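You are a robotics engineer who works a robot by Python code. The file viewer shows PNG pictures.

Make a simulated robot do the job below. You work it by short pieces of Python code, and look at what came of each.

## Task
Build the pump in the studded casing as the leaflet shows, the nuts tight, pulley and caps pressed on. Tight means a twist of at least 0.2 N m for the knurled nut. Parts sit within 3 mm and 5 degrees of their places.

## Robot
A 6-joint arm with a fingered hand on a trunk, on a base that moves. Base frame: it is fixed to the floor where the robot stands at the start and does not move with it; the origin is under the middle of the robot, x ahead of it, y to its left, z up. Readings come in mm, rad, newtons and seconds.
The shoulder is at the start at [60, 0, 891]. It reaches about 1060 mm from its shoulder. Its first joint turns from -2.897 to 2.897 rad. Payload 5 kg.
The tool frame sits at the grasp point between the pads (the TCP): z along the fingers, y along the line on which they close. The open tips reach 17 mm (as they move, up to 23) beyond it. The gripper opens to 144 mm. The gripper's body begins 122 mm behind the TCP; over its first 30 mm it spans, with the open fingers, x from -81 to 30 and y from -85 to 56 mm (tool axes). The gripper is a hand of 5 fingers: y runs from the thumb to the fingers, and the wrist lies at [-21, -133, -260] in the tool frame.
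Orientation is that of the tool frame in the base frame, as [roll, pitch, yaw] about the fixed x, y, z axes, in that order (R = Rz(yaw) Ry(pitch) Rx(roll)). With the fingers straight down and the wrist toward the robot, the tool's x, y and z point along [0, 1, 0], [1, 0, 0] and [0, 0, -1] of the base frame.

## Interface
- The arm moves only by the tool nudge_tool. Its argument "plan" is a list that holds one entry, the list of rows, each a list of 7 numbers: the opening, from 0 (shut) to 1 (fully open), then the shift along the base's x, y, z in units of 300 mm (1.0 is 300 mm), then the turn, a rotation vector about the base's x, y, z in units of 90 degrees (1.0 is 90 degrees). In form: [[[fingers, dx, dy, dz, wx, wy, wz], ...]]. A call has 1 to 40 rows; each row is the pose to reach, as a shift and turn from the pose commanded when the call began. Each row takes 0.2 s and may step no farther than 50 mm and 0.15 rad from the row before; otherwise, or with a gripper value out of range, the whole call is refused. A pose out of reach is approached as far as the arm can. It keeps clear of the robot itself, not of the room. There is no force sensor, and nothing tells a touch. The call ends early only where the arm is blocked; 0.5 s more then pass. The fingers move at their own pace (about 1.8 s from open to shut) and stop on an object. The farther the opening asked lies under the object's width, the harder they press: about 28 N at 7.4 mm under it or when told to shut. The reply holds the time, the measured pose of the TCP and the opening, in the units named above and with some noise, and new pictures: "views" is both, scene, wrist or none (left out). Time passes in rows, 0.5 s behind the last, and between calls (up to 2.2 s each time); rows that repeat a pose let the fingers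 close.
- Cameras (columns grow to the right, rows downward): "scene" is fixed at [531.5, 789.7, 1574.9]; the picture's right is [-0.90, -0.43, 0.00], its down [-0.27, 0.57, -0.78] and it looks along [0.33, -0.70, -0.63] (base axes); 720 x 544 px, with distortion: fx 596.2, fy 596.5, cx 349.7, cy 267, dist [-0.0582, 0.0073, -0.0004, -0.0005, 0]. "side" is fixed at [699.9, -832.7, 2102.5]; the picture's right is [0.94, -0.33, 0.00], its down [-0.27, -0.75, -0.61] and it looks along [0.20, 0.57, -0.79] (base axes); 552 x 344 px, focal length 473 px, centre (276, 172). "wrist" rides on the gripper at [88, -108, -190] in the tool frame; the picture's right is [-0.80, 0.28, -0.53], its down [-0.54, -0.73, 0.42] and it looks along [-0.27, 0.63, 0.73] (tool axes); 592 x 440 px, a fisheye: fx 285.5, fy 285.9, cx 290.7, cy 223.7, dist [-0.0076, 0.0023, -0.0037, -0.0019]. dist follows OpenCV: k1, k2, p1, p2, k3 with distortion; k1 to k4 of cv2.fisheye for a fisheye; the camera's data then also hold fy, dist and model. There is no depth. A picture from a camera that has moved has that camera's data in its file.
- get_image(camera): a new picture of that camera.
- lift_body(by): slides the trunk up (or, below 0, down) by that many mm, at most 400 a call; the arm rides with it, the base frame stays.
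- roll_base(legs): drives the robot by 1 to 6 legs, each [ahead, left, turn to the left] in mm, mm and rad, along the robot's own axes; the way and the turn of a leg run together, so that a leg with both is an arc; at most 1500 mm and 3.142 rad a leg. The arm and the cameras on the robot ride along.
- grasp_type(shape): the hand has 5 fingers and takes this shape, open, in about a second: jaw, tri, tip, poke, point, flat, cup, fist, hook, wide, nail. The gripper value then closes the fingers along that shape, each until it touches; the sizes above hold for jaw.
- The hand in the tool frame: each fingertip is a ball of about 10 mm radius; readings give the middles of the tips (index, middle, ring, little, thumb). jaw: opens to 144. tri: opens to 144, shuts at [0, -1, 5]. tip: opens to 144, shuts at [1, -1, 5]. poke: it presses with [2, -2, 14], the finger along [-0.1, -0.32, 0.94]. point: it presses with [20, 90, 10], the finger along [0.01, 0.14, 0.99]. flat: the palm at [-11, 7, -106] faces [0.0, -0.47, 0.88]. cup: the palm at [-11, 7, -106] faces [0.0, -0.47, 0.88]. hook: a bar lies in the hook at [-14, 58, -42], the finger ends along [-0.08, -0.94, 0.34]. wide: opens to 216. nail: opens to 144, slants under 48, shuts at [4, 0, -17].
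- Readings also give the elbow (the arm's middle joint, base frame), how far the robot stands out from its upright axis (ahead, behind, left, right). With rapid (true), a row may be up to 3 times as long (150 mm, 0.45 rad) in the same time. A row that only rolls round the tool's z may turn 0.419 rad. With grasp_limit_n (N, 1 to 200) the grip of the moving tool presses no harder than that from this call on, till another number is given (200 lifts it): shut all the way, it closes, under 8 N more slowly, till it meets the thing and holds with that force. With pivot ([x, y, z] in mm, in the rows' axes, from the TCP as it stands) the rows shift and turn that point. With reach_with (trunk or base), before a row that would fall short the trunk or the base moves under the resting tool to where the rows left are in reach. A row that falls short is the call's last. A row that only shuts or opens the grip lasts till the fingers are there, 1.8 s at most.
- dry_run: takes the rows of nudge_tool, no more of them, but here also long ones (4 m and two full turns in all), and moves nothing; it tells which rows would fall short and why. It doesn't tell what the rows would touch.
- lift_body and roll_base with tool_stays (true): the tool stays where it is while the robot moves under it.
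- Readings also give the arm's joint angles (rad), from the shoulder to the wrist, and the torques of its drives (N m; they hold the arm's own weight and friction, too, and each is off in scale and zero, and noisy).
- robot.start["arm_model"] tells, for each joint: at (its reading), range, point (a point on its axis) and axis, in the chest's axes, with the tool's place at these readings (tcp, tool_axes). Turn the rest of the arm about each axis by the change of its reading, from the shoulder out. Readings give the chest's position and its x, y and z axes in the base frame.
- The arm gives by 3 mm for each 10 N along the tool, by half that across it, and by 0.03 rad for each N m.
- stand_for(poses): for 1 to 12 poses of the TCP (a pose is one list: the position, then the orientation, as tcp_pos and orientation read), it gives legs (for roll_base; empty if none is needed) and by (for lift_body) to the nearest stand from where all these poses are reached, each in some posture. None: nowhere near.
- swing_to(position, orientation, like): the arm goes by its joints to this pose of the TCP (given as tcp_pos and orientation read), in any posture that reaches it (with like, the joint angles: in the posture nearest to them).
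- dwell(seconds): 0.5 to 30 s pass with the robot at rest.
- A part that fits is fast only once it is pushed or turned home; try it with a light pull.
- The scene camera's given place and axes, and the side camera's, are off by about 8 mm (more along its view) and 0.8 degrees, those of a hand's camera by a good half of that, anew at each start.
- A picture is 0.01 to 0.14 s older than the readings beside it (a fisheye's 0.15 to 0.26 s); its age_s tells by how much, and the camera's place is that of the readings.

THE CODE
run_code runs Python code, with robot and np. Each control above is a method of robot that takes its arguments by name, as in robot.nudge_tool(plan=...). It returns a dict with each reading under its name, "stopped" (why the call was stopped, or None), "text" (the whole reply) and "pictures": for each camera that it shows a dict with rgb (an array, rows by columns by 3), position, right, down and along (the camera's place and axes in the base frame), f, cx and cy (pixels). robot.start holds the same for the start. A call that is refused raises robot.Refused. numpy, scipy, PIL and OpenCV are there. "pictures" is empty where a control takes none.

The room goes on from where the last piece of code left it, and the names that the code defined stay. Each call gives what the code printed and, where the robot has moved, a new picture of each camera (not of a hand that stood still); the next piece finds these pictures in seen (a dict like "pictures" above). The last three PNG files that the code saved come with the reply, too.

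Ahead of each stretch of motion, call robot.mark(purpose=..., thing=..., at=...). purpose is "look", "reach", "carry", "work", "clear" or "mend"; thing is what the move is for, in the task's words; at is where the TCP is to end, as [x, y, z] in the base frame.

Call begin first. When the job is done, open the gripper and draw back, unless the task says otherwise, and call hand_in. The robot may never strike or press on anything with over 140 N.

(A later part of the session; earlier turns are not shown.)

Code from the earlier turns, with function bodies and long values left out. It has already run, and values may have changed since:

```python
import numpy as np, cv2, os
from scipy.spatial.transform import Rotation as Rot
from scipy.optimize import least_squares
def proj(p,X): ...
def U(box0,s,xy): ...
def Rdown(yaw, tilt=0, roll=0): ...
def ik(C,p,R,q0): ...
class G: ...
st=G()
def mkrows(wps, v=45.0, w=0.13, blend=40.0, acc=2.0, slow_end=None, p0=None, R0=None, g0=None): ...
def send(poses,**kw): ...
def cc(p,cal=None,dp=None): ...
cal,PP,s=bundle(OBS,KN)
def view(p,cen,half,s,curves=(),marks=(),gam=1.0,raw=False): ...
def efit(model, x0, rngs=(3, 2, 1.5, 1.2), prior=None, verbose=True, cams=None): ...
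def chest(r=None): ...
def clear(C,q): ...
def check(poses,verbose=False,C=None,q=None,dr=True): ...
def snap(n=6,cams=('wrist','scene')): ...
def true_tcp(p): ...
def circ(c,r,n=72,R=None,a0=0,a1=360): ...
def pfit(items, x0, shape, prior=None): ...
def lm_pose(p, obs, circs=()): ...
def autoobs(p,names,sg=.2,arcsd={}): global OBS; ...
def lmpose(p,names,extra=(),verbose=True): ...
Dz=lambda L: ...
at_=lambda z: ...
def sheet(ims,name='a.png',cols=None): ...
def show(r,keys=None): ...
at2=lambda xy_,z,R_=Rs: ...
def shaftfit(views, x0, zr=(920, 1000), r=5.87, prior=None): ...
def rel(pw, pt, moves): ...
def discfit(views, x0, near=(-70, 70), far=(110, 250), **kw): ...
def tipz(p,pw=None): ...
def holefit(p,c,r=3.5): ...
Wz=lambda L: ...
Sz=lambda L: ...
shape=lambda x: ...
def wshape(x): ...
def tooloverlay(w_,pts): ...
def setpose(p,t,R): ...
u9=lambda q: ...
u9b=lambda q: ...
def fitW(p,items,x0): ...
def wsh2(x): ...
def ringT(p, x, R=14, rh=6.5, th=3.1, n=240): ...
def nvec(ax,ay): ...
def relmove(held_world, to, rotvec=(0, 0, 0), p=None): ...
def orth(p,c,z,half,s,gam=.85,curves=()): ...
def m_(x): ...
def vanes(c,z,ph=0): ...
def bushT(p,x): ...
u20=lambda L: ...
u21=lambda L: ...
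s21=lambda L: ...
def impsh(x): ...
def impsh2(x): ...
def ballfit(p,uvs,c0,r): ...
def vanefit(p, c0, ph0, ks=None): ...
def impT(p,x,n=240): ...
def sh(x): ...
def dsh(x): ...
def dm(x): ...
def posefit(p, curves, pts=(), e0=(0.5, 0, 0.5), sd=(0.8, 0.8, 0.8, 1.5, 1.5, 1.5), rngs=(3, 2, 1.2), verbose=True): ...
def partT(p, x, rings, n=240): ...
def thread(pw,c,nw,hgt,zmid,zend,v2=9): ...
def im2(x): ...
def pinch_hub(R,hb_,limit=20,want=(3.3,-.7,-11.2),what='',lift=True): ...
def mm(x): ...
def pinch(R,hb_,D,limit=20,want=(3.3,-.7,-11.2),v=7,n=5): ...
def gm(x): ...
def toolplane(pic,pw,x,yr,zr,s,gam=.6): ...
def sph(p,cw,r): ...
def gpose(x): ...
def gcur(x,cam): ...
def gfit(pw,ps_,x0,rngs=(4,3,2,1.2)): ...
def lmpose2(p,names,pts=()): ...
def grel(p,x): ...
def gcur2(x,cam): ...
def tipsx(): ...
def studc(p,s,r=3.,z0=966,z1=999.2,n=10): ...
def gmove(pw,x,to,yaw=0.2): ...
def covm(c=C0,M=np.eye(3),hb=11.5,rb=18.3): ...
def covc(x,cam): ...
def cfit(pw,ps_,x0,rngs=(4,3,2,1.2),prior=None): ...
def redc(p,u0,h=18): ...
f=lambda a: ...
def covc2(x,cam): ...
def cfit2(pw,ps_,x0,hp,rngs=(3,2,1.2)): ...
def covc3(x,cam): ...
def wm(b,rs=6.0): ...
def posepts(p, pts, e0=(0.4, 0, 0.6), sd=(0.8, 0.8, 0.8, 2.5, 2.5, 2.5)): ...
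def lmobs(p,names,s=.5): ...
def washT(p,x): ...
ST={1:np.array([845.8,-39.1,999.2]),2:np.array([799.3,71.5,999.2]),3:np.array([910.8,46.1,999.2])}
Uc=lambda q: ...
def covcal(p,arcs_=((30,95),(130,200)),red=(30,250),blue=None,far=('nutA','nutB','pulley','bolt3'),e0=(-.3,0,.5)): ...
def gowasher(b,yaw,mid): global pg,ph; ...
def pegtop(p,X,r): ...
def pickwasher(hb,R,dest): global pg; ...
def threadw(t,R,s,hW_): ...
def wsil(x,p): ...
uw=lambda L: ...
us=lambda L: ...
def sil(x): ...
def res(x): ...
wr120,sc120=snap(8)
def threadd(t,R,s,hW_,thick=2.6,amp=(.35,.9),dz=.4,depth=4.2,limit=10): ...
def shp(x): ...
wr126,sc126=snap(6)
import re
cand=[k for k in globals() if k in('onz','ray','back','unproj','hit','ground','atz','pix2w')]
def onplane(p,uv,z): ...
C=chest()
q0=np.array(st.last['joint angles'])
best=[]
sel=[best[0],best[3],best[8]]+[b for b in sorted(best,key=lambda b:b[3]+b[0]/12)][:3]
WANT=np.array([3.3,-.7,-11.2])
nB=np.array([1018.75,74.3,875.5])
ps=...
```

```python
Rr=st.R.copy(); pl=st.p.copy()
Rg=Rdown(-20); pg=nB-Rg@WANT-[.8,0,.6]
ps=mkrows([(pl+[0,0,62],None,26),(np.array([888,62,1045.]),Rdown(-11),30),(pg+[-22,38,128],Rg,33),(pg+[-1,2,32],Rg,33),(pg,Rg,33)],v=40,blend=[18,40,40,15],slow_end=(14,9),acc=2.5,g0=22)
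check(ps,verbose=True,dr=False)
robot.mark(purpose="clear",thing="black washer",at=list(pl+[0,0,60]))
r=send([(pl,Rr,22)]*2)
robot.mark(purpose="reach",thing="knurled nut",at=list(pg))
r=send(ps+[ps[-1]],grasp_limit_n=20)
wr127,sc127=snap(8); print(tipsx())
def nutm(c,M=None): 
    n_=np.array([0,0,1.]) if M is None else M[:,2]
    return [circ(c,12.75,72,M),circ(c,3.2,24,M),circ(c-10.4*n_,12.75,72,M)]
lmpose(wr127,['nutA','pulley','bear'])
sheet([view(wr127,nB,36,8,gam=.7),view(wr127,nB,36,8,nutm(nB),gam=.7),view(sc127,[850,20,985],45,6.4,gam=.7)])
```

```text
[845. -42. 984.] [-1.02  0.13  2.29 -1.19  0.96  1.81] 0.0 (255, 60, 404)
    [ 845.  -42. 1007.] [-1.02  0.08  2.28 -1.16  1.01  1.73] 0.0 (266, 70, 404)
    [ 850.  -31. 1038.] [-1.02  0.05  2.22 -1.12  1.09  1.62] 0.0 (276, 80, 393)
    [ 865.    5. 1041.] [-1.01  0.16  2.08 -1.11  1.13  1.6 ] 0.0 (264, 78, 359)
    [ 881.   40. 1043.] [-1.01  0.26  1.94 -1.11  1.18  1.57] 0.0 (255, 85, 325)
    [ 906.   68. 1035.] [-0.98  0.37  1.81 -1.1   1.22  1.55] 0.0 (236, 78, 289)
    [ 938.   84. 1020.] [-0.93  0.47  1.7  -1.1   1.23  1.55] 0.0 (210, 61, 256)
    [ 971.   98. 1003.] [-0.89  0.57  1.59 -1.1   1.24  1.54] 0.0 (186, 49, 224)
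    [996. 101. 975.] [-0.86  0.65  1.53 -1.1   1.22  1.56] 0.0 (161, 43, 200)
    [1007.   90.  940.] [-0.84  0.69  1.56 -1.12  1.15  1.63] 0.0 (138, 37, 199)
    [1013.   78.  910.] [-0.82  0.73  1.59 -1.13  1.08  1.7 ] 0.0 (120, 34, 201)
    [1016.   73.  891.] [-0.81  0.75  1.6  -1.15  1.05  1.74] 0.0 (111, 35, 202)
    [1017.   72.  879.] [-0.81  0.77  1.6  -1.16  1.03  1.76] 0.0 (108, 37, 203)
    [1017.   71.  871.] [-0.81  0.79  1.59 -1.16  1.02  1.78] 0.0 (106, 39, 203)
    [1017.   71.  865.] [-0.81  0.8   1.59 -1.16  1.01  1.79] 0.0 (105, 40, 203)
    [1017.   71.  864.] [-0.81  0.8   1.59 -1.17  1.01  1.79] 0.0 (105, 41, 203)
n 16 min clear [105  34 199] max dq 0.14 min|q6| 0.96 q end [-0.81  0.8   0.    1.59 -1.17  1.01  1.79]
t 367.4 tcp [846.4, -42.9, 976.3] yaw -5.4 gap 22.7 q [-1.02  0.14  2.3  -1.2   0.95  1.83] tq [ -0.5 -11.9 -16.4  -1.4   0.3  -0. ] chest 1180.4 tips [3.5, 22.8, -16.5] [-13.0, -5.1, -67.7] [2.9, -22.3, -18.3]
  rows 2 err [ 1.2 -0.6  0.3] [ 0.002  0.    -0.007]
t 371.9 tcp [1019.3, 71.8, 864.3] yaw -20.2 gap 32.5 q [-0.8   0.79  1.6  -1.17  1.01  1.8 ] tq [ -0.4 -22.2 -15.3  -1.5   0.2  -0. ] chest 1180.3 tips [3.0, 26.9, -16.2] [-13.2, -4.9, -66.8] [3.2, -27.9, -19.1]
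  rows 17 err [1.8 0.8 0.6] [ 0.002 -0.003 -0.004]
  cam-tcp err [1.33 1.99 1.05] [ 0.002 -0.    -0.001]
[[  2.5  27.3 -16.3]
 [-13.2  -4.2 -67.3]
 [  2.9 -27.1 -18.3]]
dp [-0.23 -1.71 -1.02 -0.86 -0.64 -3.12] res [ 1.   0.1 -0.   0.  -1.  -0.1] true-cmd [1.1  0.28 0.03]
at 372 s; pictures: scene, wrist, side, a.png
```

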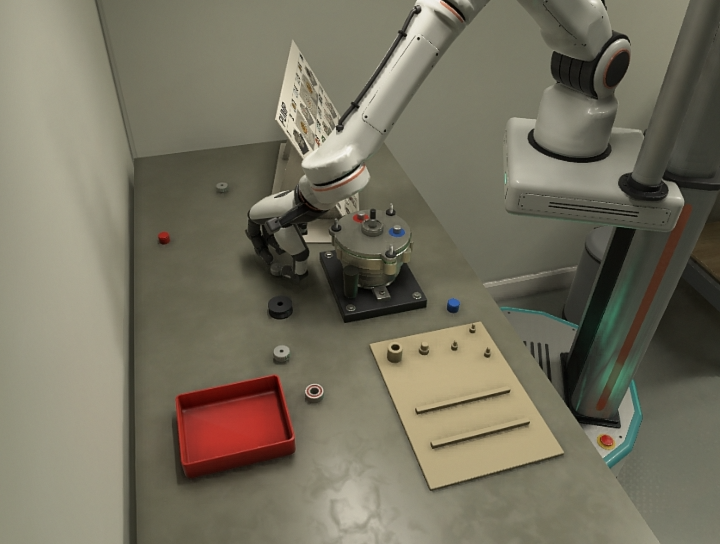

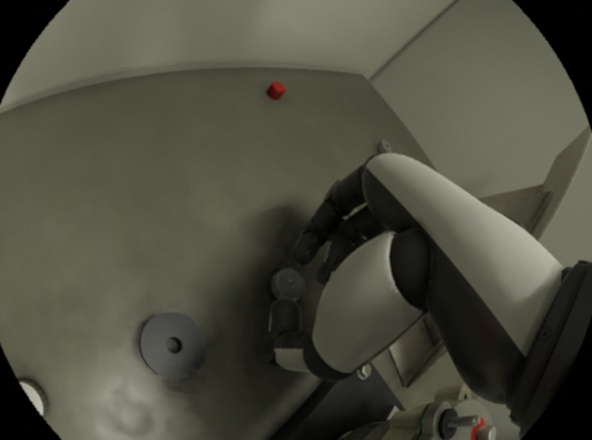

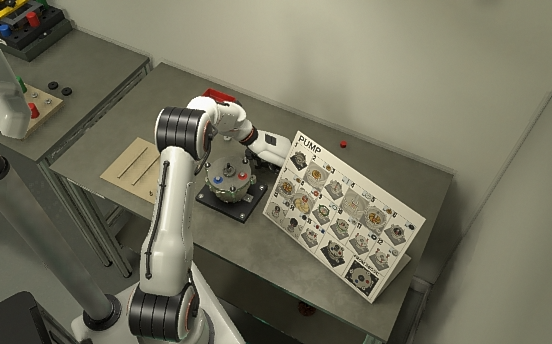

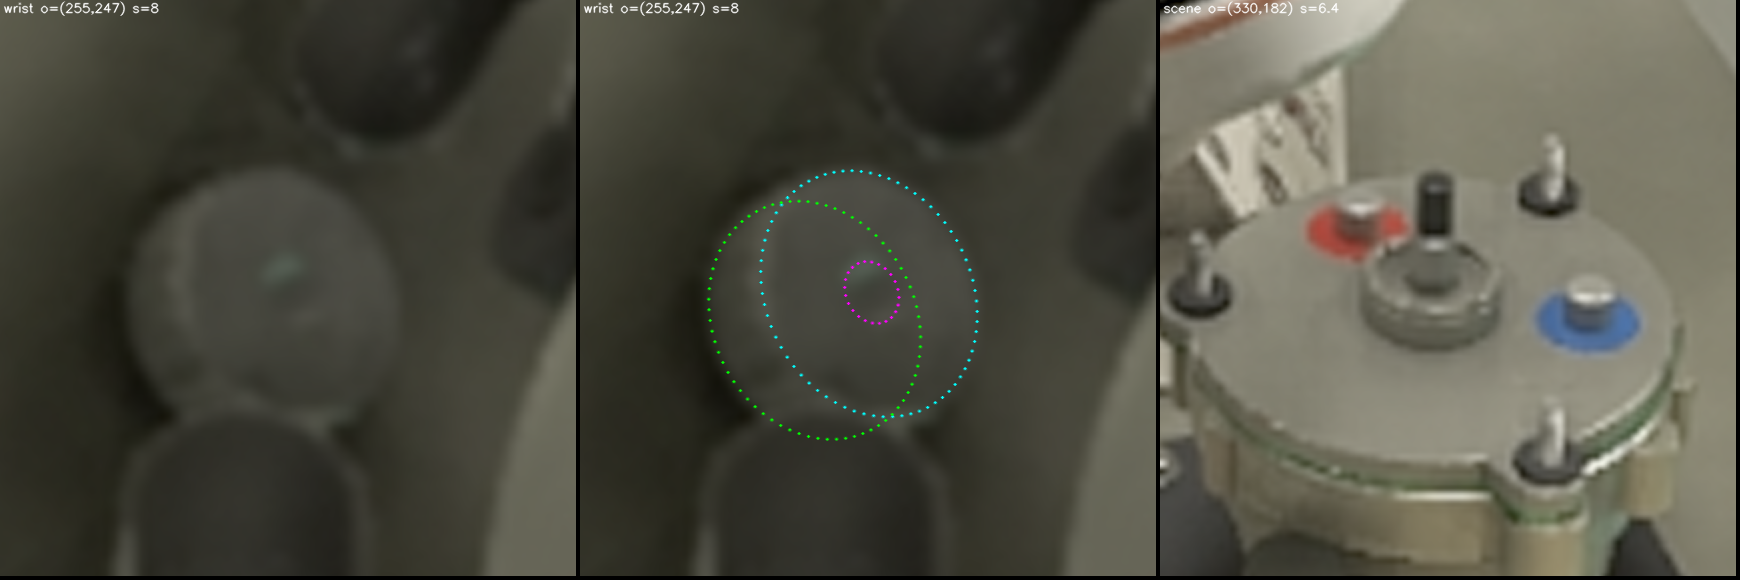

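```python
t,R=true_tcp(wr127); hb=R.T@(nB-t); print(hb)
Rr=st.R.copy(); pg=st.p+R@np.r_[(hb-WANT)[:2]*.8,(hb-WANT)[2]*.5]
r=send([(pg,Rr,27),(pg,Rr,22)]+[(pg,Rr,0)]*5,grasp_limit_n=26)
tp=tipsx(); dd=np.linalg.norm(tp[0]-tp[2]); print(tp,dd)
if 35<dd<47:
    robot.mark(purpose="carry",thing="knurled nut",at=[910.,43.,990.])
    r=send(mkrows([(pg+[0,0,14],Rr,0)],v=4,acc=1.2))
    tp=tipsx(); dd=np.linalg.norm(tp[0]-tp[2]); print(tp,dd)
wr128,sc128=snap(8)
def nutT(p,x): return partT(p,x,[(0,12.75),(0,3.2),(10.4,12.75)])
x=np.r_[3.5,-1,-9,0,0]; t,R=true_tcp(wr128)
sheet([view(wr128,t+R@x[:3],30,10,gam=.6),view(wr128,t+R@x[:3],30,10,nutT(wr128,x),gam=.6),view(sc128,t+R@x[:3],20,15,gam=.6)])
```

```text
[  2.944  -0.893 -11.765]
t 374.1 tcp [1017.3, 70.8, 865.1] yaw -20.2 gap 19.5 q [-0.8   0.79  1.6  -1.16  1.01  1.79] tq [  0.2 -20.4 -15.2  -1.2   0.2  -0. ] chest 1180.3 tips [4.7, 19.6, -16.3] [-11.8, -4.2, -83.1] [3.2, -19.9, -18.2]
  rows 7 err [0.1 0.1 1.1] [ 0.    -0.002 -0.004]
[[  4.5  20.5 -16. ]
 [-11.6  -3.5 -83. ]
 [  2.8 -19.4 -18. ]] 39.98624763590602
t 375.4 tcp [1017.9, 69.5, 878.0] yaw -20.2 gap 19.0 q [-0.8   0.77  1.61 -1.16  1.03  1.77] tq [  0.  -21.7 -16.4  -1.4   0.3  -0. ] chest 1180.3 tips [4.7, 19.6, -16.3] [-12.8, -2.8, -82.7] [3.2, -19.9, -18.2]
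  rows 5 err [ 0.7 -1.2  0. ] [ 0.    -0.002 -0.004]
[[  4.5  20.5 -16. ]
 [-12.2  -2.2 -83. ]
 [  2.8 -19.4 -18. ]] 39.98624763590602
  cam-tcp err [ 0.73 -0.8   1.02] [ 0.001  0.001 -0.   ]
at 375 s; pictures: scene, wrist, side, a.png
```

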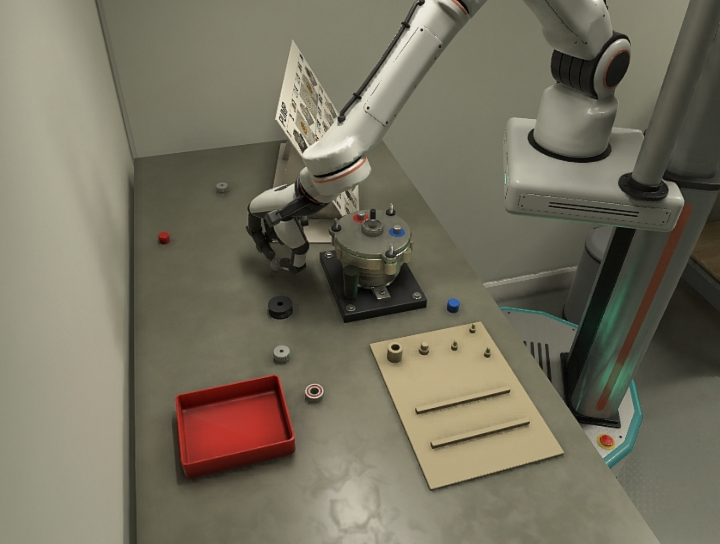

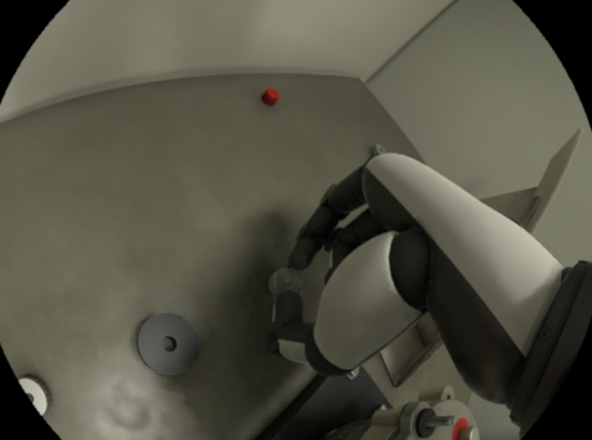

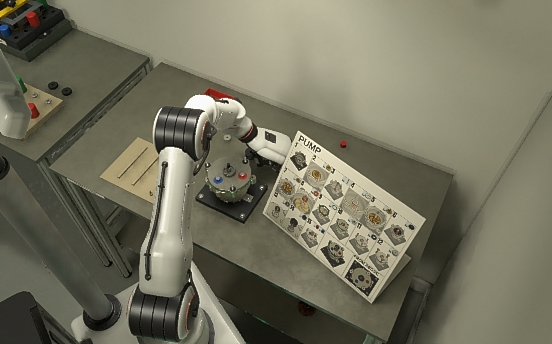

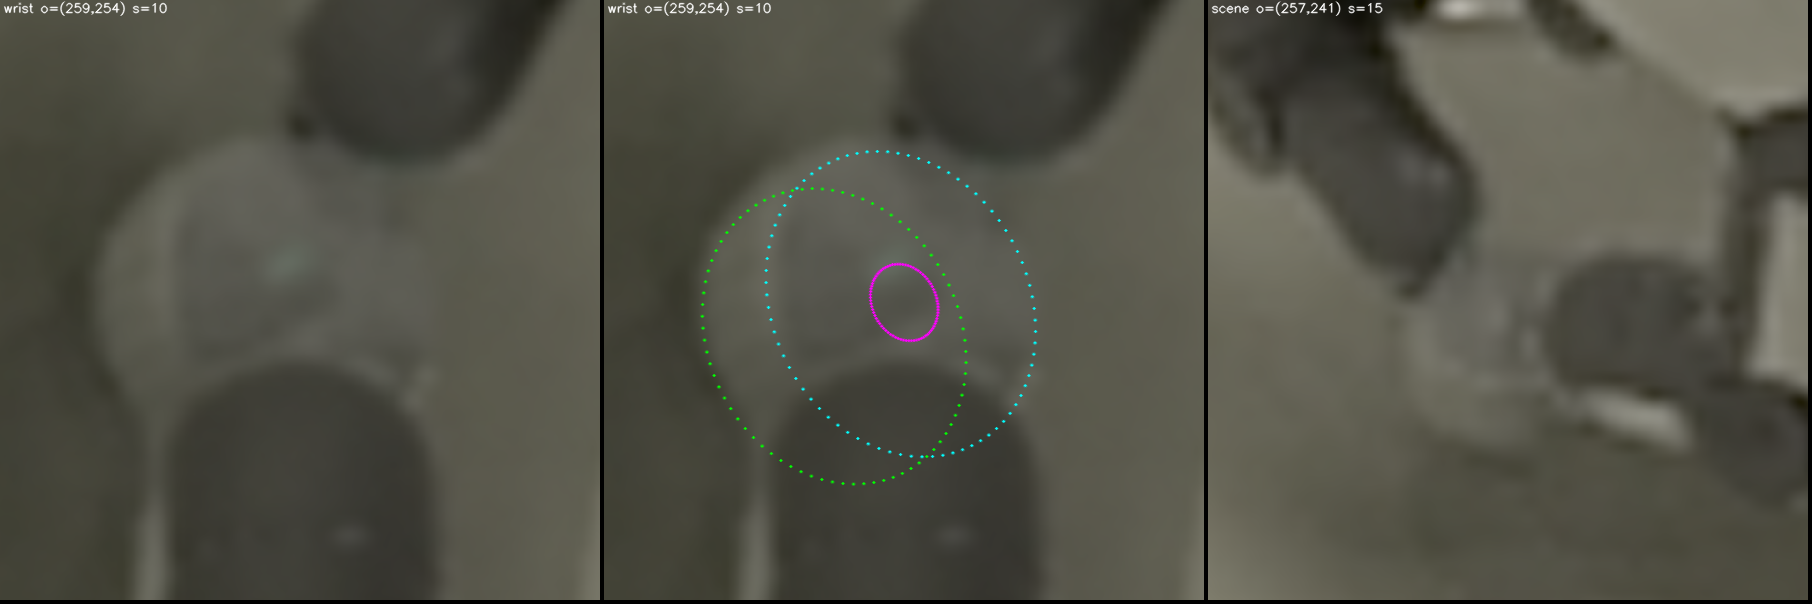

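```python
Rg=Rdown(-8); hN=np.array([3.6,.2,-9.0])
ph=ST[3]+[0,0,4+14.5]-Rg@hN-[1.1,0,.5]; print(ph)
ps=mkrows([(np.array([1008,88,940.]),None,0),(np.array([975,95,1030.]),Rdown(-15),0),(ph+[0,0,20],Rg,0),(ph,Rg,0)],v=36,blend=[30,35,14],slow_end=(10,7),acc=2.5)
check(ps); print(np.array([p for p,_,_ in ps]).round(0).tolist())
r=send(ps+[ps[-1]],grasp_limit_n=26)
tp=tipsx(); print(tp,np.linalg.norm(tp[0]-tp[2]))
wr129,sc129=snap(10)
lmpose(wr129,['nutA','pulley','bolt3','bolt1'])
t,R=true_tcp(wr129); x=np.r_[hN,0,0]; print('stud in tool',R.T@(ST[3]-t))
sheet([view(wr129,t+R@x[:3],30,10,gam=.7),view(wr129,t+R@x[:3],30,10,nutT(wr129,x)+studc(wr129,ST[3],z0=980)+[circ(ST[3],3,24)],gam=.7),view(sc129,t+R@x[:3]-[0,0,12],24,12.5,gam=.7)])
```

```text
[ 909.001   42.563 1008.2  ]
n 13 min clear [110  33 201] max dq 0.12 min|q6| 1.04 q end [-0.95  0.32  0.    1.95 -1.13  1.06  1.62]
every row is in reach
[[1016.0, 73.0, 884.0], [1013.0, 78.0, 903.0], [1008.0, 85.0, 934.0], [999.0, 90.0, 966.0], [987.0, 92.0, 997.0], [969.0, 88.0, 1023.0], [943.0, 69.0, 1029.0], [924.0, 55.0, 1029.0], [913.0, 46.0, 1027.0], [909.0, 43.0, 1020.0], [909.0, 43.0, 1013.0], [909.0, 43.0, 1009.0], [909.0, 43.0, 1008.0]]
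t 378.5 tcp [910.3, 42.2, 1009.1] yaw -8.3 gap 18.2 q [-0.95  0.33  1.94 -1.12  1.07  1.61] tq [ -0.1 -16.4 -18.1  -1.6   0.   -0.1] chest 1180.3 tips [4.4, 19.7, -15.5] [-12.8, -2.8, -82.7] [4.4, -19.7, -17.5]
  rows 14 err [ 1.3 -0.4  0.9] [-0.002  0.003 -0.005]
[[  4.3  20.6 -15.8]
 [-12.   -2.4 -82.8]
 [  3.7 -19.7 -17.8]] 40.35405803633632
  cam-tcp err [1.33 0.31 1.57] [ 0.001  0.005 -0.001]
dp [-0.3  -0.76  0.8  -2.12 -0.39  1.16] res [-0.   0.7  0.2 -1.1 -0.4  0.1  0.2 -0.1] true-cmd [ 1.03 -0.45  2.36]
stud in tool [ 4.076  0.253 11.356]
at 379 s; pictures: scene, wrist, side, a.png
```

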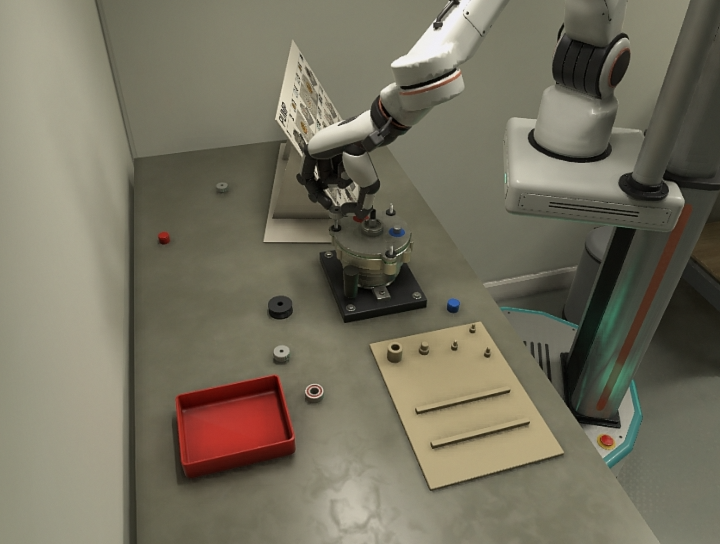

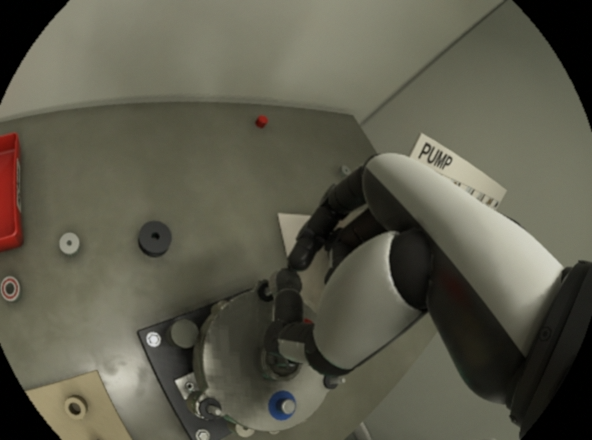

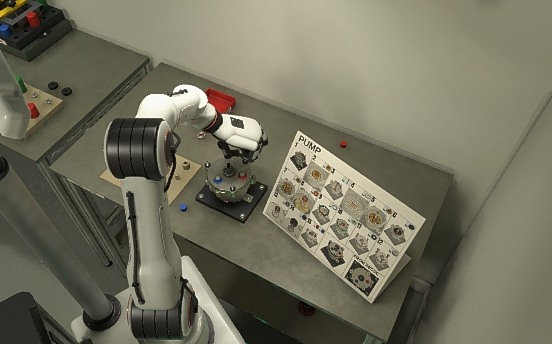

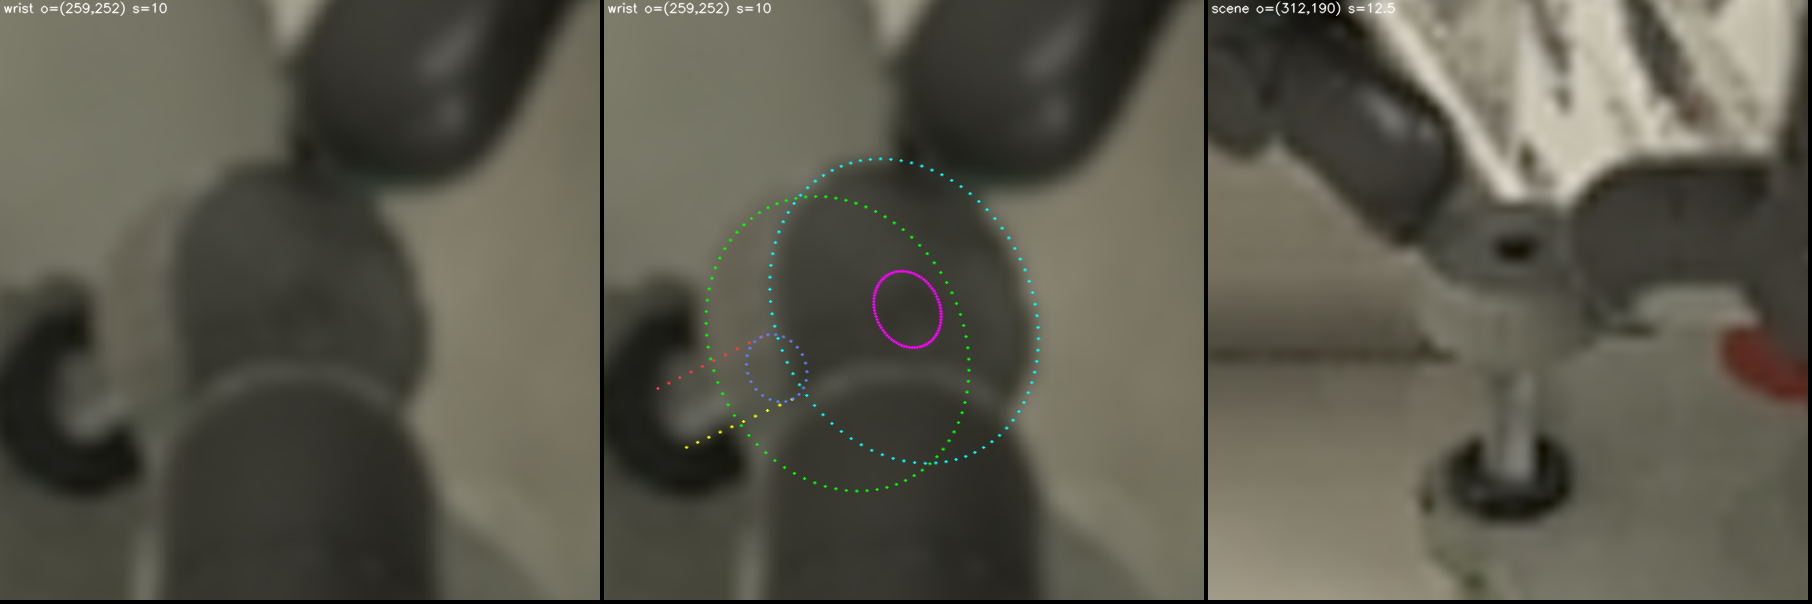

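```python
wl=['nutA','bear','bolt3','bolt2']
pts=lmobs(wr129,wl,.4)+[(np.r_[ST[3][:2],981.],U((259,252),10,(76,403)),.7)]
t,R=posepts(wr129,pts,e0=(1,0,.8)); print('stud in tool',R.T@(ST[3]-t))
o=(259,252);s=10
def shp(x): return partT(wr129,x[:5],[(0,x[5]),(0,3.2),(10.4,12.75)])
it=[(wr129,0,[U(o,s,a) for a in [(172,280),(182,225),(215,182),(255,163),(375,205),(410,262),(428,330),(420,385),(183,360)]]),
    (wr129,2,[U(o,s,a) for a in [(105,300),(112,255),(145,212),(110,360)]]),
    (sc129,1,[U((312,190),12.5,(1514-1208-19,248)),U((312,190),12.5,(1514-1208+19,248)),U((312,190),12.5,(1514-1208,238)),U((312,190),12.5,(1514-1208,258))])]
x1=pfit(it,[3.6,.2,-9,0,0,12.5],shp,prior=np.array([3,3,1,3,2,.5]))
c1=t+R@x1[:3]
sheet([view(wr129,c1-[0,0,8],30,10,shp(x1)+studc(wr129,ST[3],z0=981)+[circ(ST[3],3,24),circ(np.r_[ST[3][:2],981],8.75)],gam=.6),view(sc129,c1-[0,0,12],18,16.6,shp(x1)+studc(sc129,ST[3],z0=981)+[circ(ST[3],3,24),circ(np.r_[ST[3][:2],981],8.75)],gam=.7),view(sc129,c1-[0,0,12],18,16.6,gam=1)])
```

```text
dp [-0.66 -0.82 -0.94 -1.29 -0.32  0.09] res [[-0.1, 0.1], [0.4, 0.1], [-0.1, -0.2], [-0.1, 0.0], [0.6, 0.4]] true-cmd [ 0.67 -0.52  0.62]
stud in tool [4.181 0.594 9.616]
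pfit [ 3.46  0.52 -8.56 -1.92 -0.69 12.44] res [-0.1  0.1 -0.  -0.1 -0.  -0.2  0.  -0.   0.4 -0.3  0.1  0.1 -0.4 -0.2 -0.5 -0.4 -0.  -0.   0.   0.1 -0.2 -0.1 -0. ]
at 379 s; pictures: a.png
```

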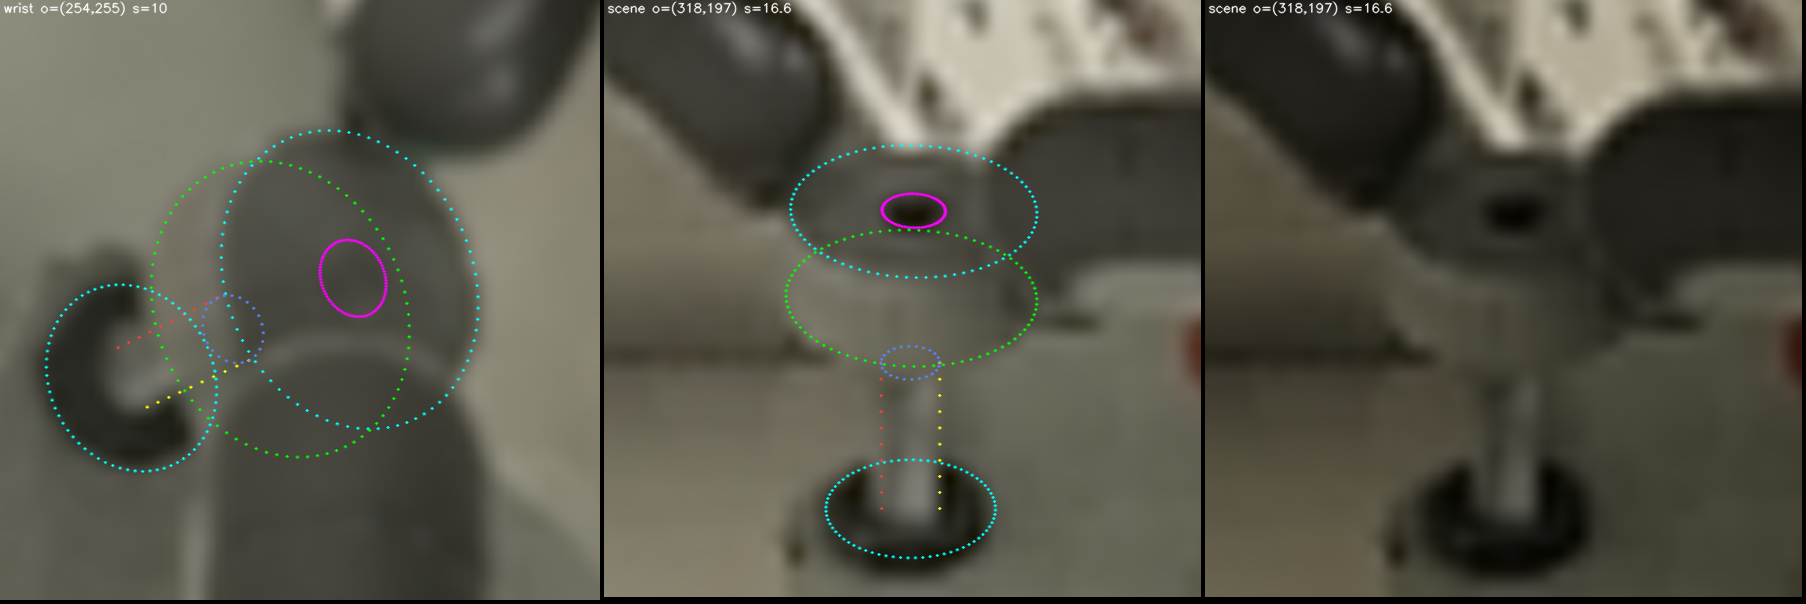

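```python
threadd(t,R,ST[3],np.array([3.85,.5,-8.6]),thick=14.5,depth=5.2,amp=(.4,.6),dz=.52,limit=26)
wr130,sc130=snap(8)
def nutcheck(wr,sc,k,wl,x0=(3.6,.4,-8.6,0,0),e0=(1,0,.8)):
    t,R=posepts(wr,lmobs(wr,wl,.4),e0=e0); print('stud in tool',R.T@(ST[k]-t)); x=np.array(x0,float); c1=t+R@x[:3]; print('nut top',c1)
    cv=nutT(wr,x); W=[circ(np.r_[ST[k][:2],981],8.75)]
    sheet([view(wr,c1-[0,0,4],30,10,gam=.6),view(wr,c1-[0,0,4],30,10,cv+W,gam=.6),view(sc,c1-[0,0,10],18,16.6,gam=.7),view(sc,c1-[0,0,10],18,16.6,cv+W+[circ(ST[k],3,24)],gam=.7)],cols=4)
    return t,R
t,R=nutcheck(wr130,sc130,3,wl)
```

```text
[4.181 0.594 9.616] [ 0.14   0.315 -0.001] gap 3.716243157532462
t 381.2 tcp [909.5, 43.4, 1003.2] yaw -8.3 gap 18.6 q [-0.95  0.34  1.94 -1.13  1.06  1.62] tq [ -2.1 -15.5 -15.5  -0.9  -0.2  -0.1] chest 1182.0 tips [4.4, 19.7, -15.5] [-12.8, -2.8, -82.7] [4.4, -19.7, -17.5]
  rows 13 err [0.4 0.5 2.9] [-0.002  0.001 -0.005]
[[  4.   20.5 -16.7]
 [-12.3  -2.4 -83.7]
 [  4.4 -19.9 -18.7]] 40.45145238430877
  cam-tcp err [-0.04  0.24  2.5 ] [ 0.     0.004 -0.002]
dp [ 1.1  -0.51  0.55 -0.09  0.2  -0.79] res [[-0.1, -0.2], [0.1, -0.1], [-0.0, -0.3], [0.2, 0.8]] true-cmd [ 1.06 -0.28  3.05]
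stud in tool [3.55  0.111 4.131]
nut top [ 911.141   46.107 1011.93 ]
scaled 0.7883817427385892
at 381 s; pictures: scene, wrist, side, a.png
```

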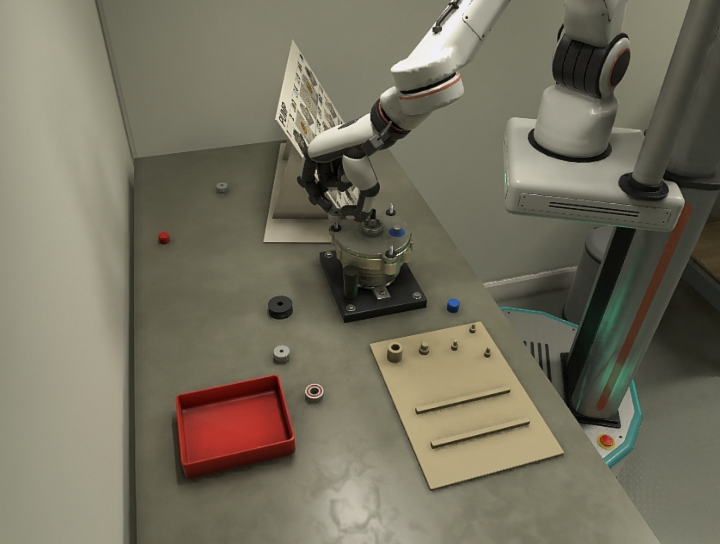

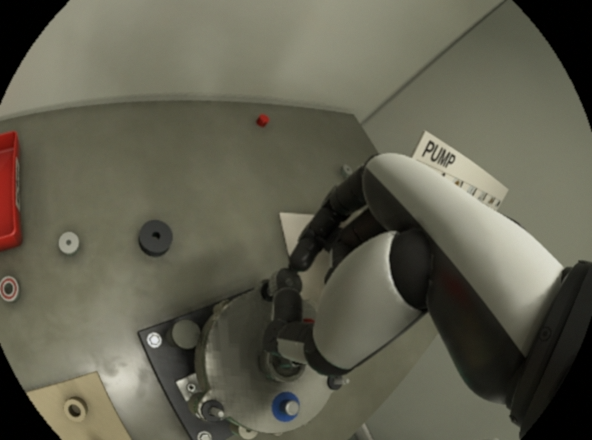

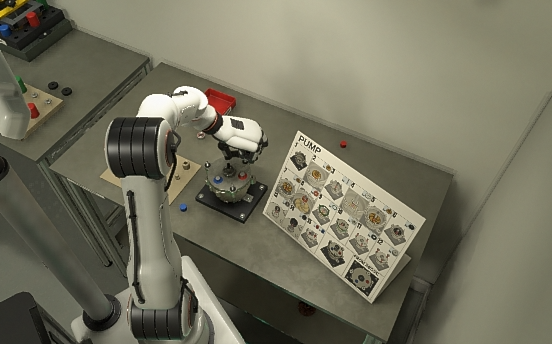

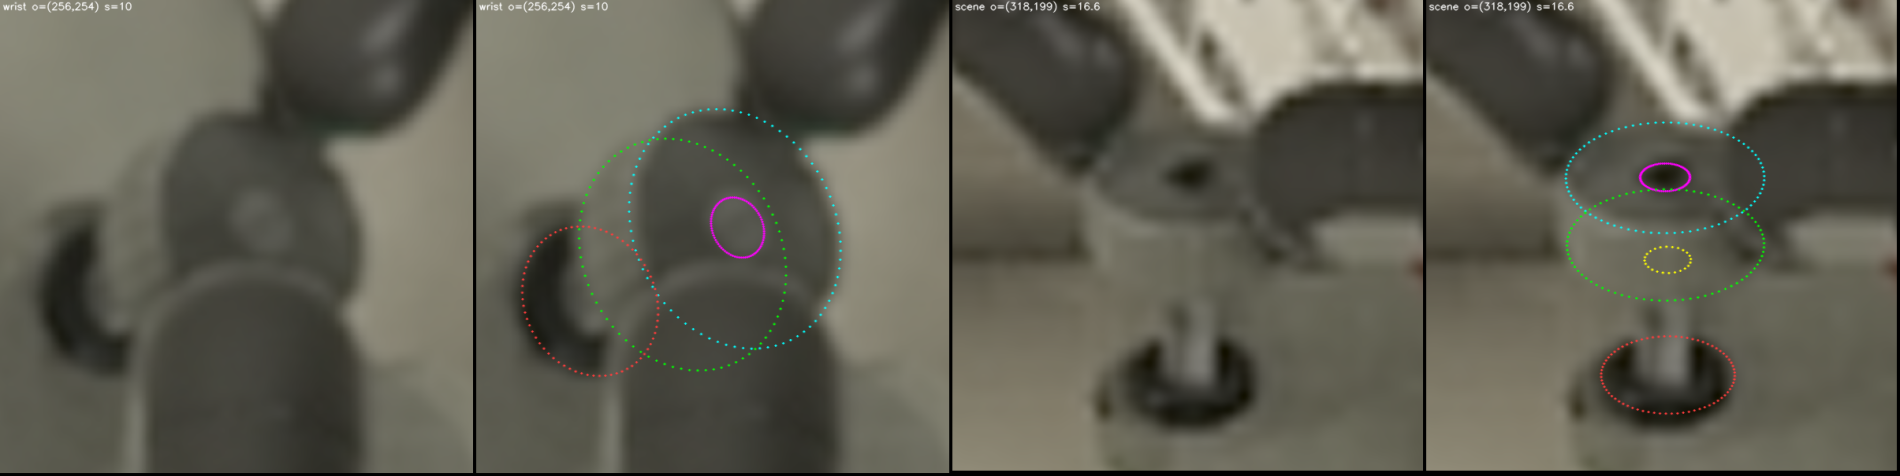

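```python
def yawof(R): return float(np.degrees(np.arctan2(R[1,1],R[0,1])))
def turnrows(h,dyaw,dz=0,gap=0,w=.12,comp=(0,0),acc=1.5,p0=None,R0=None,g0=None):
    # turn about the vertical through tool point h=(x,y)
    p0=st.p if p0 is None else p0; R0=st.R if R0 is None else R0
    c=p0+R0@np.r_[h,0]; L=abs(np.radians(dyaw))/w; n=int(np.ceil(L+acc)); tt=np.arange(1,n+1)/n; f=min(.5,acc/n); vm=1/(1-f)
    u=np.where(tt<f,vm*tt*tt/(2*f),np.where(tt>1-f,1-vm*(1-tt)**2/(2*f),vm*(tt-f/2)))
    out=[]
    for k in u:
        R_=Rot.from_euler('z',dyaw*k,degrees=True).as_matrix()@R0
        out.append((c+np.r_[comp,dz]*k-R_@np.r_[h,0],R_,gap))
    return out
ps=turnrows((3.5,.3),-60,dz=-.5,comp=(.8,0)); check(ps)
robot.mark(purpose="work",thing="knurled nut",at=list(ps[-1][0]))
r=send(ps,grasp_limit_n=26); tp=tipsx(); print(tp,np.linalg.norm(tp[0]-tp[2]))
wr131,sc131=snap(8)
t,R=nutcheck(wr131,sc131,3,['pulley','bolt1'],e0=(0,0,1.5))
```

```text
n 11 min clear [212  52 209] max dq 0.09 min|q6| 1.08 q end [-0.92  0.68  0.    1.42 -1.03  1.87  1.9 ]
every row is in reach
t 383.7 tcp [907.7, 45.8, 999.7] yaw -68.1 gap 17.6 q [-0.92  0.67  1.43 -1.03  1.87  1.9 ] tq [  0.1 -20.4 -17.1  -1.3   0.4   0. ] chest 1180.0 tips [4.4, 19.9, -16.1] [-12.8, -2.8, -82.7] [3.1, -19.3, -17.0]
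  rows 11 err [ 0.3  0.5 -0.1] [-0.004 -0.006 -0.002]
[[  5.2  20.7 -16.2]
 [-11.   -3.1 -83.2]
 [  3.3 -19.9 -17.2]] 40.656733759612315
  cam-tcp err [-0.05 -0.27  1.31] [-0.004 -0.006  0.001]
dp [-1.55  0.27 -0.07  0.07  1.07 15.35] res [[0.4, 0.7], [-0.3, -0.3]] true-cmd [-1.6   0.    1.24]
stud in tool [4.953 1.191 1.843]
nut top [ 909.195   46.346 1009.635]
scaled 0.7883817427385892
at 384 s; pictures: scene, wrist, side, a.png
```

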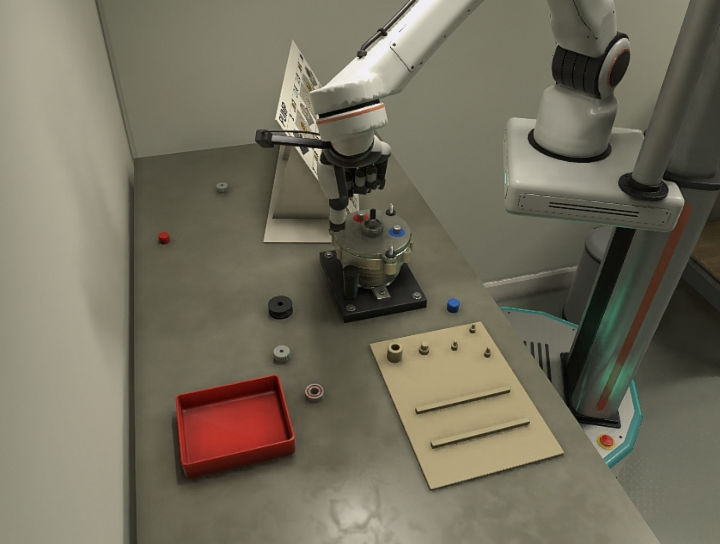

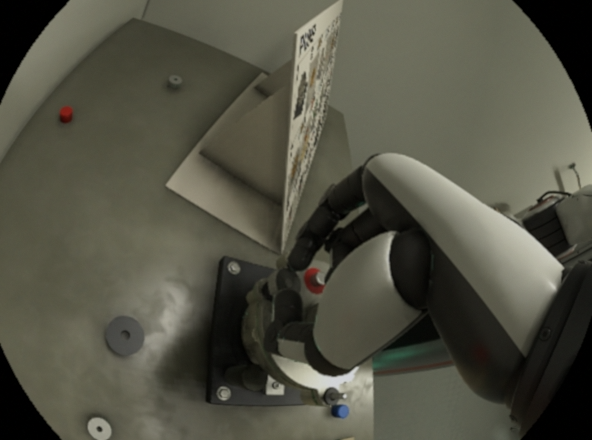

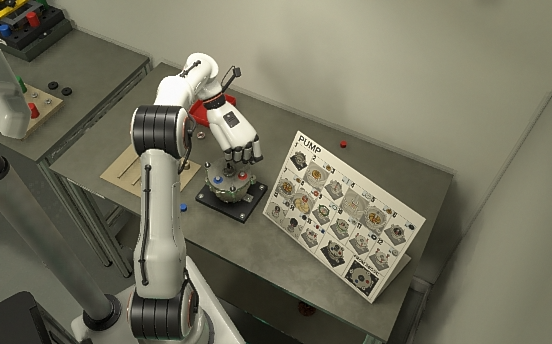

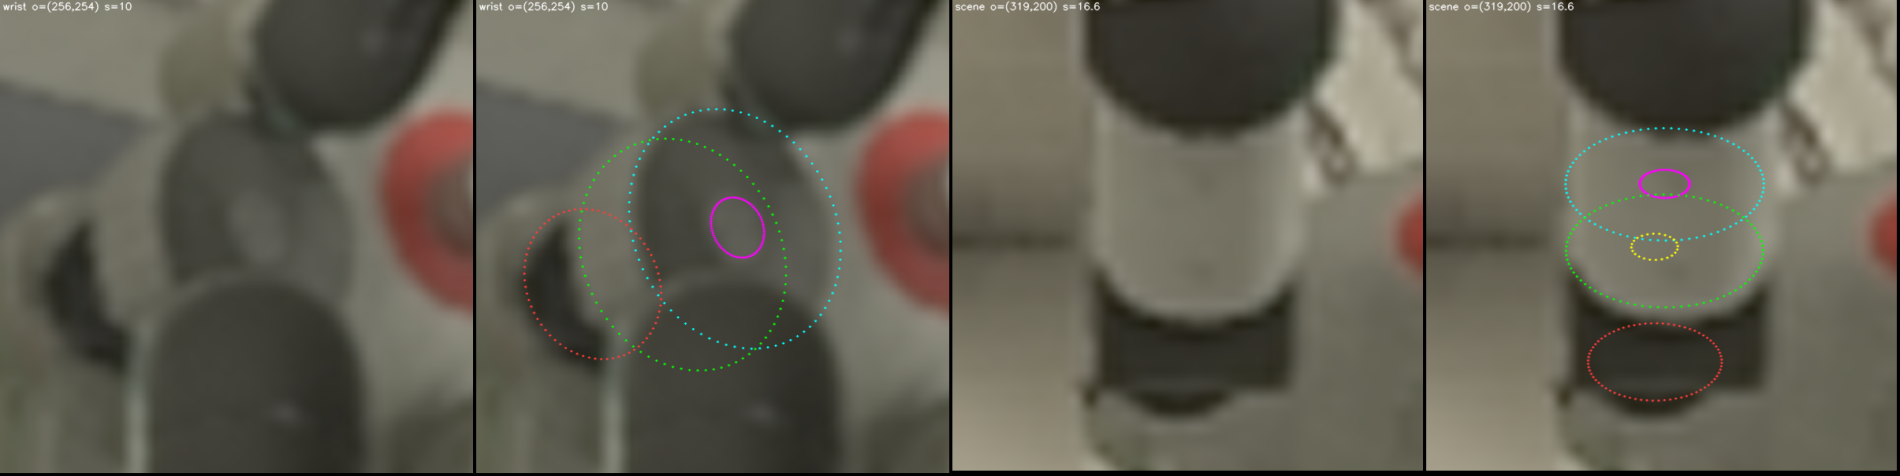

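```python
wl3=['pulley','bolt1','bolt3','nutA','nutC']
t,R=posepts(wr131,lmobs(wr131,wl3,.4),e0=(0,0,.8),sd=(1,1,1,4,4,6)); print('stud in tool',R.T@(ST[3]-t))
def nutfit(wr,x0=(3.6,.4,-8.6,0,0),prior=(2,1.5,.7,6,4),show=True):
    def model(x):
        top,hole,bot=partT(wr,x,[(0,12.45),(0,3.2),(10.2,12.7)],n=180)
        t,R=true_tcp(wr); a=np.degrees(np.arctan2(*((top-top.mean(0))@R)[:,[0,1]].T))  # angle from +y toward +x
        return [dict(p=wr,P=top,mask=((a>12)&(a<112))|((a<-55)&(a>-135)),ming=1.0),dict(p=wr,P=bot,mask=(a>40)&(a<125),ming=1.0,w=.7)]
    x=efit(model,x0,(2.5,1.8,1.3),prior=prior); return x
x=nutfit(wr131); c1=t+R@x[:3]; print(c1, 'bottom',c1-14.5*(R@nvec(x[3],x[4])))
x_=nutfit(wr130); t_,R_=true_tcp(wr130); print(t_+R_@x_[:3]); x_=nutfit(wr129)
sheet([view(wr131,c1-[0,0,4],30,10,gam=.6),view(wr131,c1-[0,0,4],30,10,nutT(wr131,x)+[circ(np.r_[ST[3][:2],981],8.75)],gam=.6),view(wr131,PP['bolt1'],30,10,[circ(PP['bolt1'],8)],gam=.7)])
```

```text
dp [-1.58 -0.24 -0.92 -1.38  0.92 20.37] res [[-0.2, 0.4], [-0.3, -0.1], [-0.2, -0.8], [0.6, 0.2], [1.0, 0.1]] true-cmd [-1.63 -0.5   0.4 ]
stud in tool [5.179 0.769 0.997]
fit [  4.7   -0.92 -10.36  -4.43   0.03] +- [1.18 1.77 2.74 1.54 3.59] n [24, 13] med 0.151
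[ 909.637   47.532 1010.544] bottom [910.737  47.898 996.09 ]
fit [  4.19  -0.07 -10.22  -0.92   2.64] +- [0.61 0.9  1.37 1.04 2.48] n [27, 13] med 0.116
[ 910.768   46.756 1013.551]
fit [  4.34  -0.68 -10.47  -2.03  -0.33] +- [0.7  1.05 1.58 1.07 2.23] n [25, 13] med 0.103
at 384 s; pictures: a.png
```

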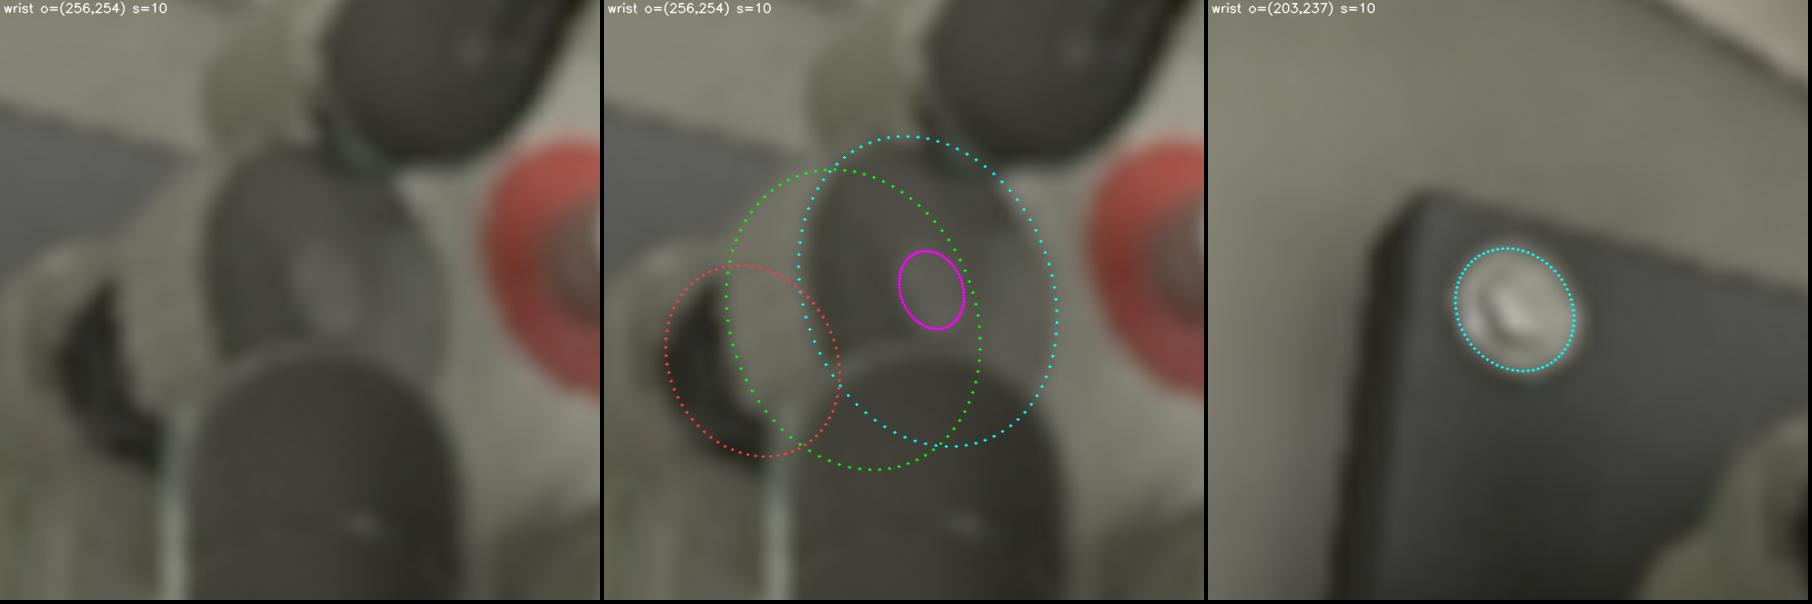

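```python
Rr=st.R.copy(); p1=st.p+Rr@np.array([1.25,.45,0])
ps=mkrows([(p1+[0,0,-.5],Rr,0),(p1+[0,0,-4],Rr,0)],v=1.0,blend=.5,acc=1)
r=send(ps,grasp_limit_n=26); tp=tipsx(); print(tp,np.linalg.norm(tp[0]-tp[2]))
wr132,sc132=snap(8)
t,R=posepts(wr132,lmobs(wr132,wl3,.4),e0=(-1,0,.8),sd=(1,1,1,4,4,10)); print('stud in tool',R.T@(ST[3]-t))
x=nutfit(wr132); c1=t+R@x[:3]; print(c1)
for k,v in sorted((int(k[2:]),v) for k,v in globals().items() if re.fullmatch(r'wr\d+',k) and isinstance(v,dict) and 'dp' in v and 'cmd' in v)[-28:]: print(k,round(yawof(v['cmd'][1])),v['dp'].round(1),end=' | ')
sheet([view(wr132,c1-[0,0,4],30,10,gam=.6),view(wr132,c1-[0,0,4],30,10,nutT(wr132,x)+[circ(np.r_[ST[3][:2],981],8.75)],gam=.6)])
```

```text
t 385.0 tcp [909.0, 45.5, 995.3] yaw -68.0 gap 17.6 q [-0.92  0.68  1.43 -1.03  1.87  1.91] tq [  0.3 -20.9 -16.6  -1.5   0.2   0.1] chest 1180.0 tips [4.4, 19.9, -16.1] [-12.8, -2.8, -82.7] [3.1, -19.3, -17.0]
  rows 6 err [ 0.3  0.2 -0.5] [-0.004 -0.004  0.   ]
[[  5.3  19.7 -16.2]
 [-11.3  -3.2 -83.2]
 [  3.  -20.  -17.2]] 39.77914026220276
  cam-tcp err [-0.06 -0.02  2.16] [-0.004 -0.003  0.004]
dp [-1.14 -0.37 -0.74 -2.53 -1.34 -0.85] res [[-0.0, 0.1], [0.5, 0.2], [-0.2, -0.3], [0.0, 0.0], [-0.0, -0.1]] true-cmd [-1.21 -0.4   1.42]
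stud in tool [ 3.513  0.176 -1.988]
fit [  4.98  -1.7  -11.11  -4.05   0.22] +- [0.84 1.25 1.98 1.13 2.64] n [25, 12] med 0.119
[ 911.413   48.447 1008.31 ]
93 -14 [ 0.6  0.1 -1.1 -0.2 -0.1  0.1] | 94 -14 [ 2.  -1.4  0.1 -1.  -1.4  1. ] | 95 -14 [ 1.3  0.4 -0.4  0.2 -1.2  1.3] | 96 18 [ 0.7  0.4  0.4  0.6 -0.9  0.2] | 100 -80 [-1.  -0.3 -0.6 -2.4  0.4 -0.3] | 101 -80 [-1.4 -2.3 -0.4 -5.3  0.2  1. ] | 102 -77 [-1.6 -1.3 -0.1 -1.7 -0.9 -0. ] | 103 -77 [-0.6 -1.1 -0.2 -0.6 -0.6 -1. ] | 104 -77 [-1.1 -0.5 -2.8 -2.5  0.8  1.3] | 105 -45 [-1.9 -1.4 -0.8  2.2 -0.3 -1.6] | 108 -75 [-2.3 -1.2 -0.1  0.2 -4.7  0.1] | 109 -75 [-2.2 -0.4  0.9 -1.9 -3.8 -0.4] | 110 -20 [-0.   0.3 -0.9  1.1 -2.1 -1.3] | 112 -25 [ 0.3 -1.  -0.9 -0.6  0.  -1.3] | 114 -25 [ 0.5 -1.2 -2.8 -0.8  0.1  1.3] | 116 -25 [ 0.6 -0.3 -2.4  4.7 -1.4  2. ] | 117 -25 [ 1.1 -2.  -1.9  2.5 -0.9  0.8] | 120 -25 [-0.1 -0.6 -0.3 -1.   0.4 -1.8] | 121 -25 [ 1.5 -1.1 -1.  -0.8 -0.1  1.2] | 122 -10 [-0.1 -0.5 -0.5  1.6  3.6 -4.2] | 124 -5 [ 2.3 -1.3 -0.3 -0.4 -0.5  2.5] | 125 -5 [ 1.9 -0.4 -0.2  0.6 -0.3  1. ] | 126 -5 [ 0.7 -0.1 -0.1  1.9 -0.7  2. ] | 127 -20 [-0.2 -1.7 -1.  -0.9 -0.6 -3.1] | 129 -8 [-0.7 -0.8 -0.9 -1.3 -0.3  0.1] | 130 -8 [ 1.1 -0.5  0.5 -0.1  0.2 -0.8] | 131 -68 [-1.6 -0.2 -0.9 -1.4  0.9 20.4] | 132 -68 [-1.1 -0.4 -0.7 -2.5 -1.3 -0.9] |
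at 385 s; pictures: scene, wrist, side, a.png
```

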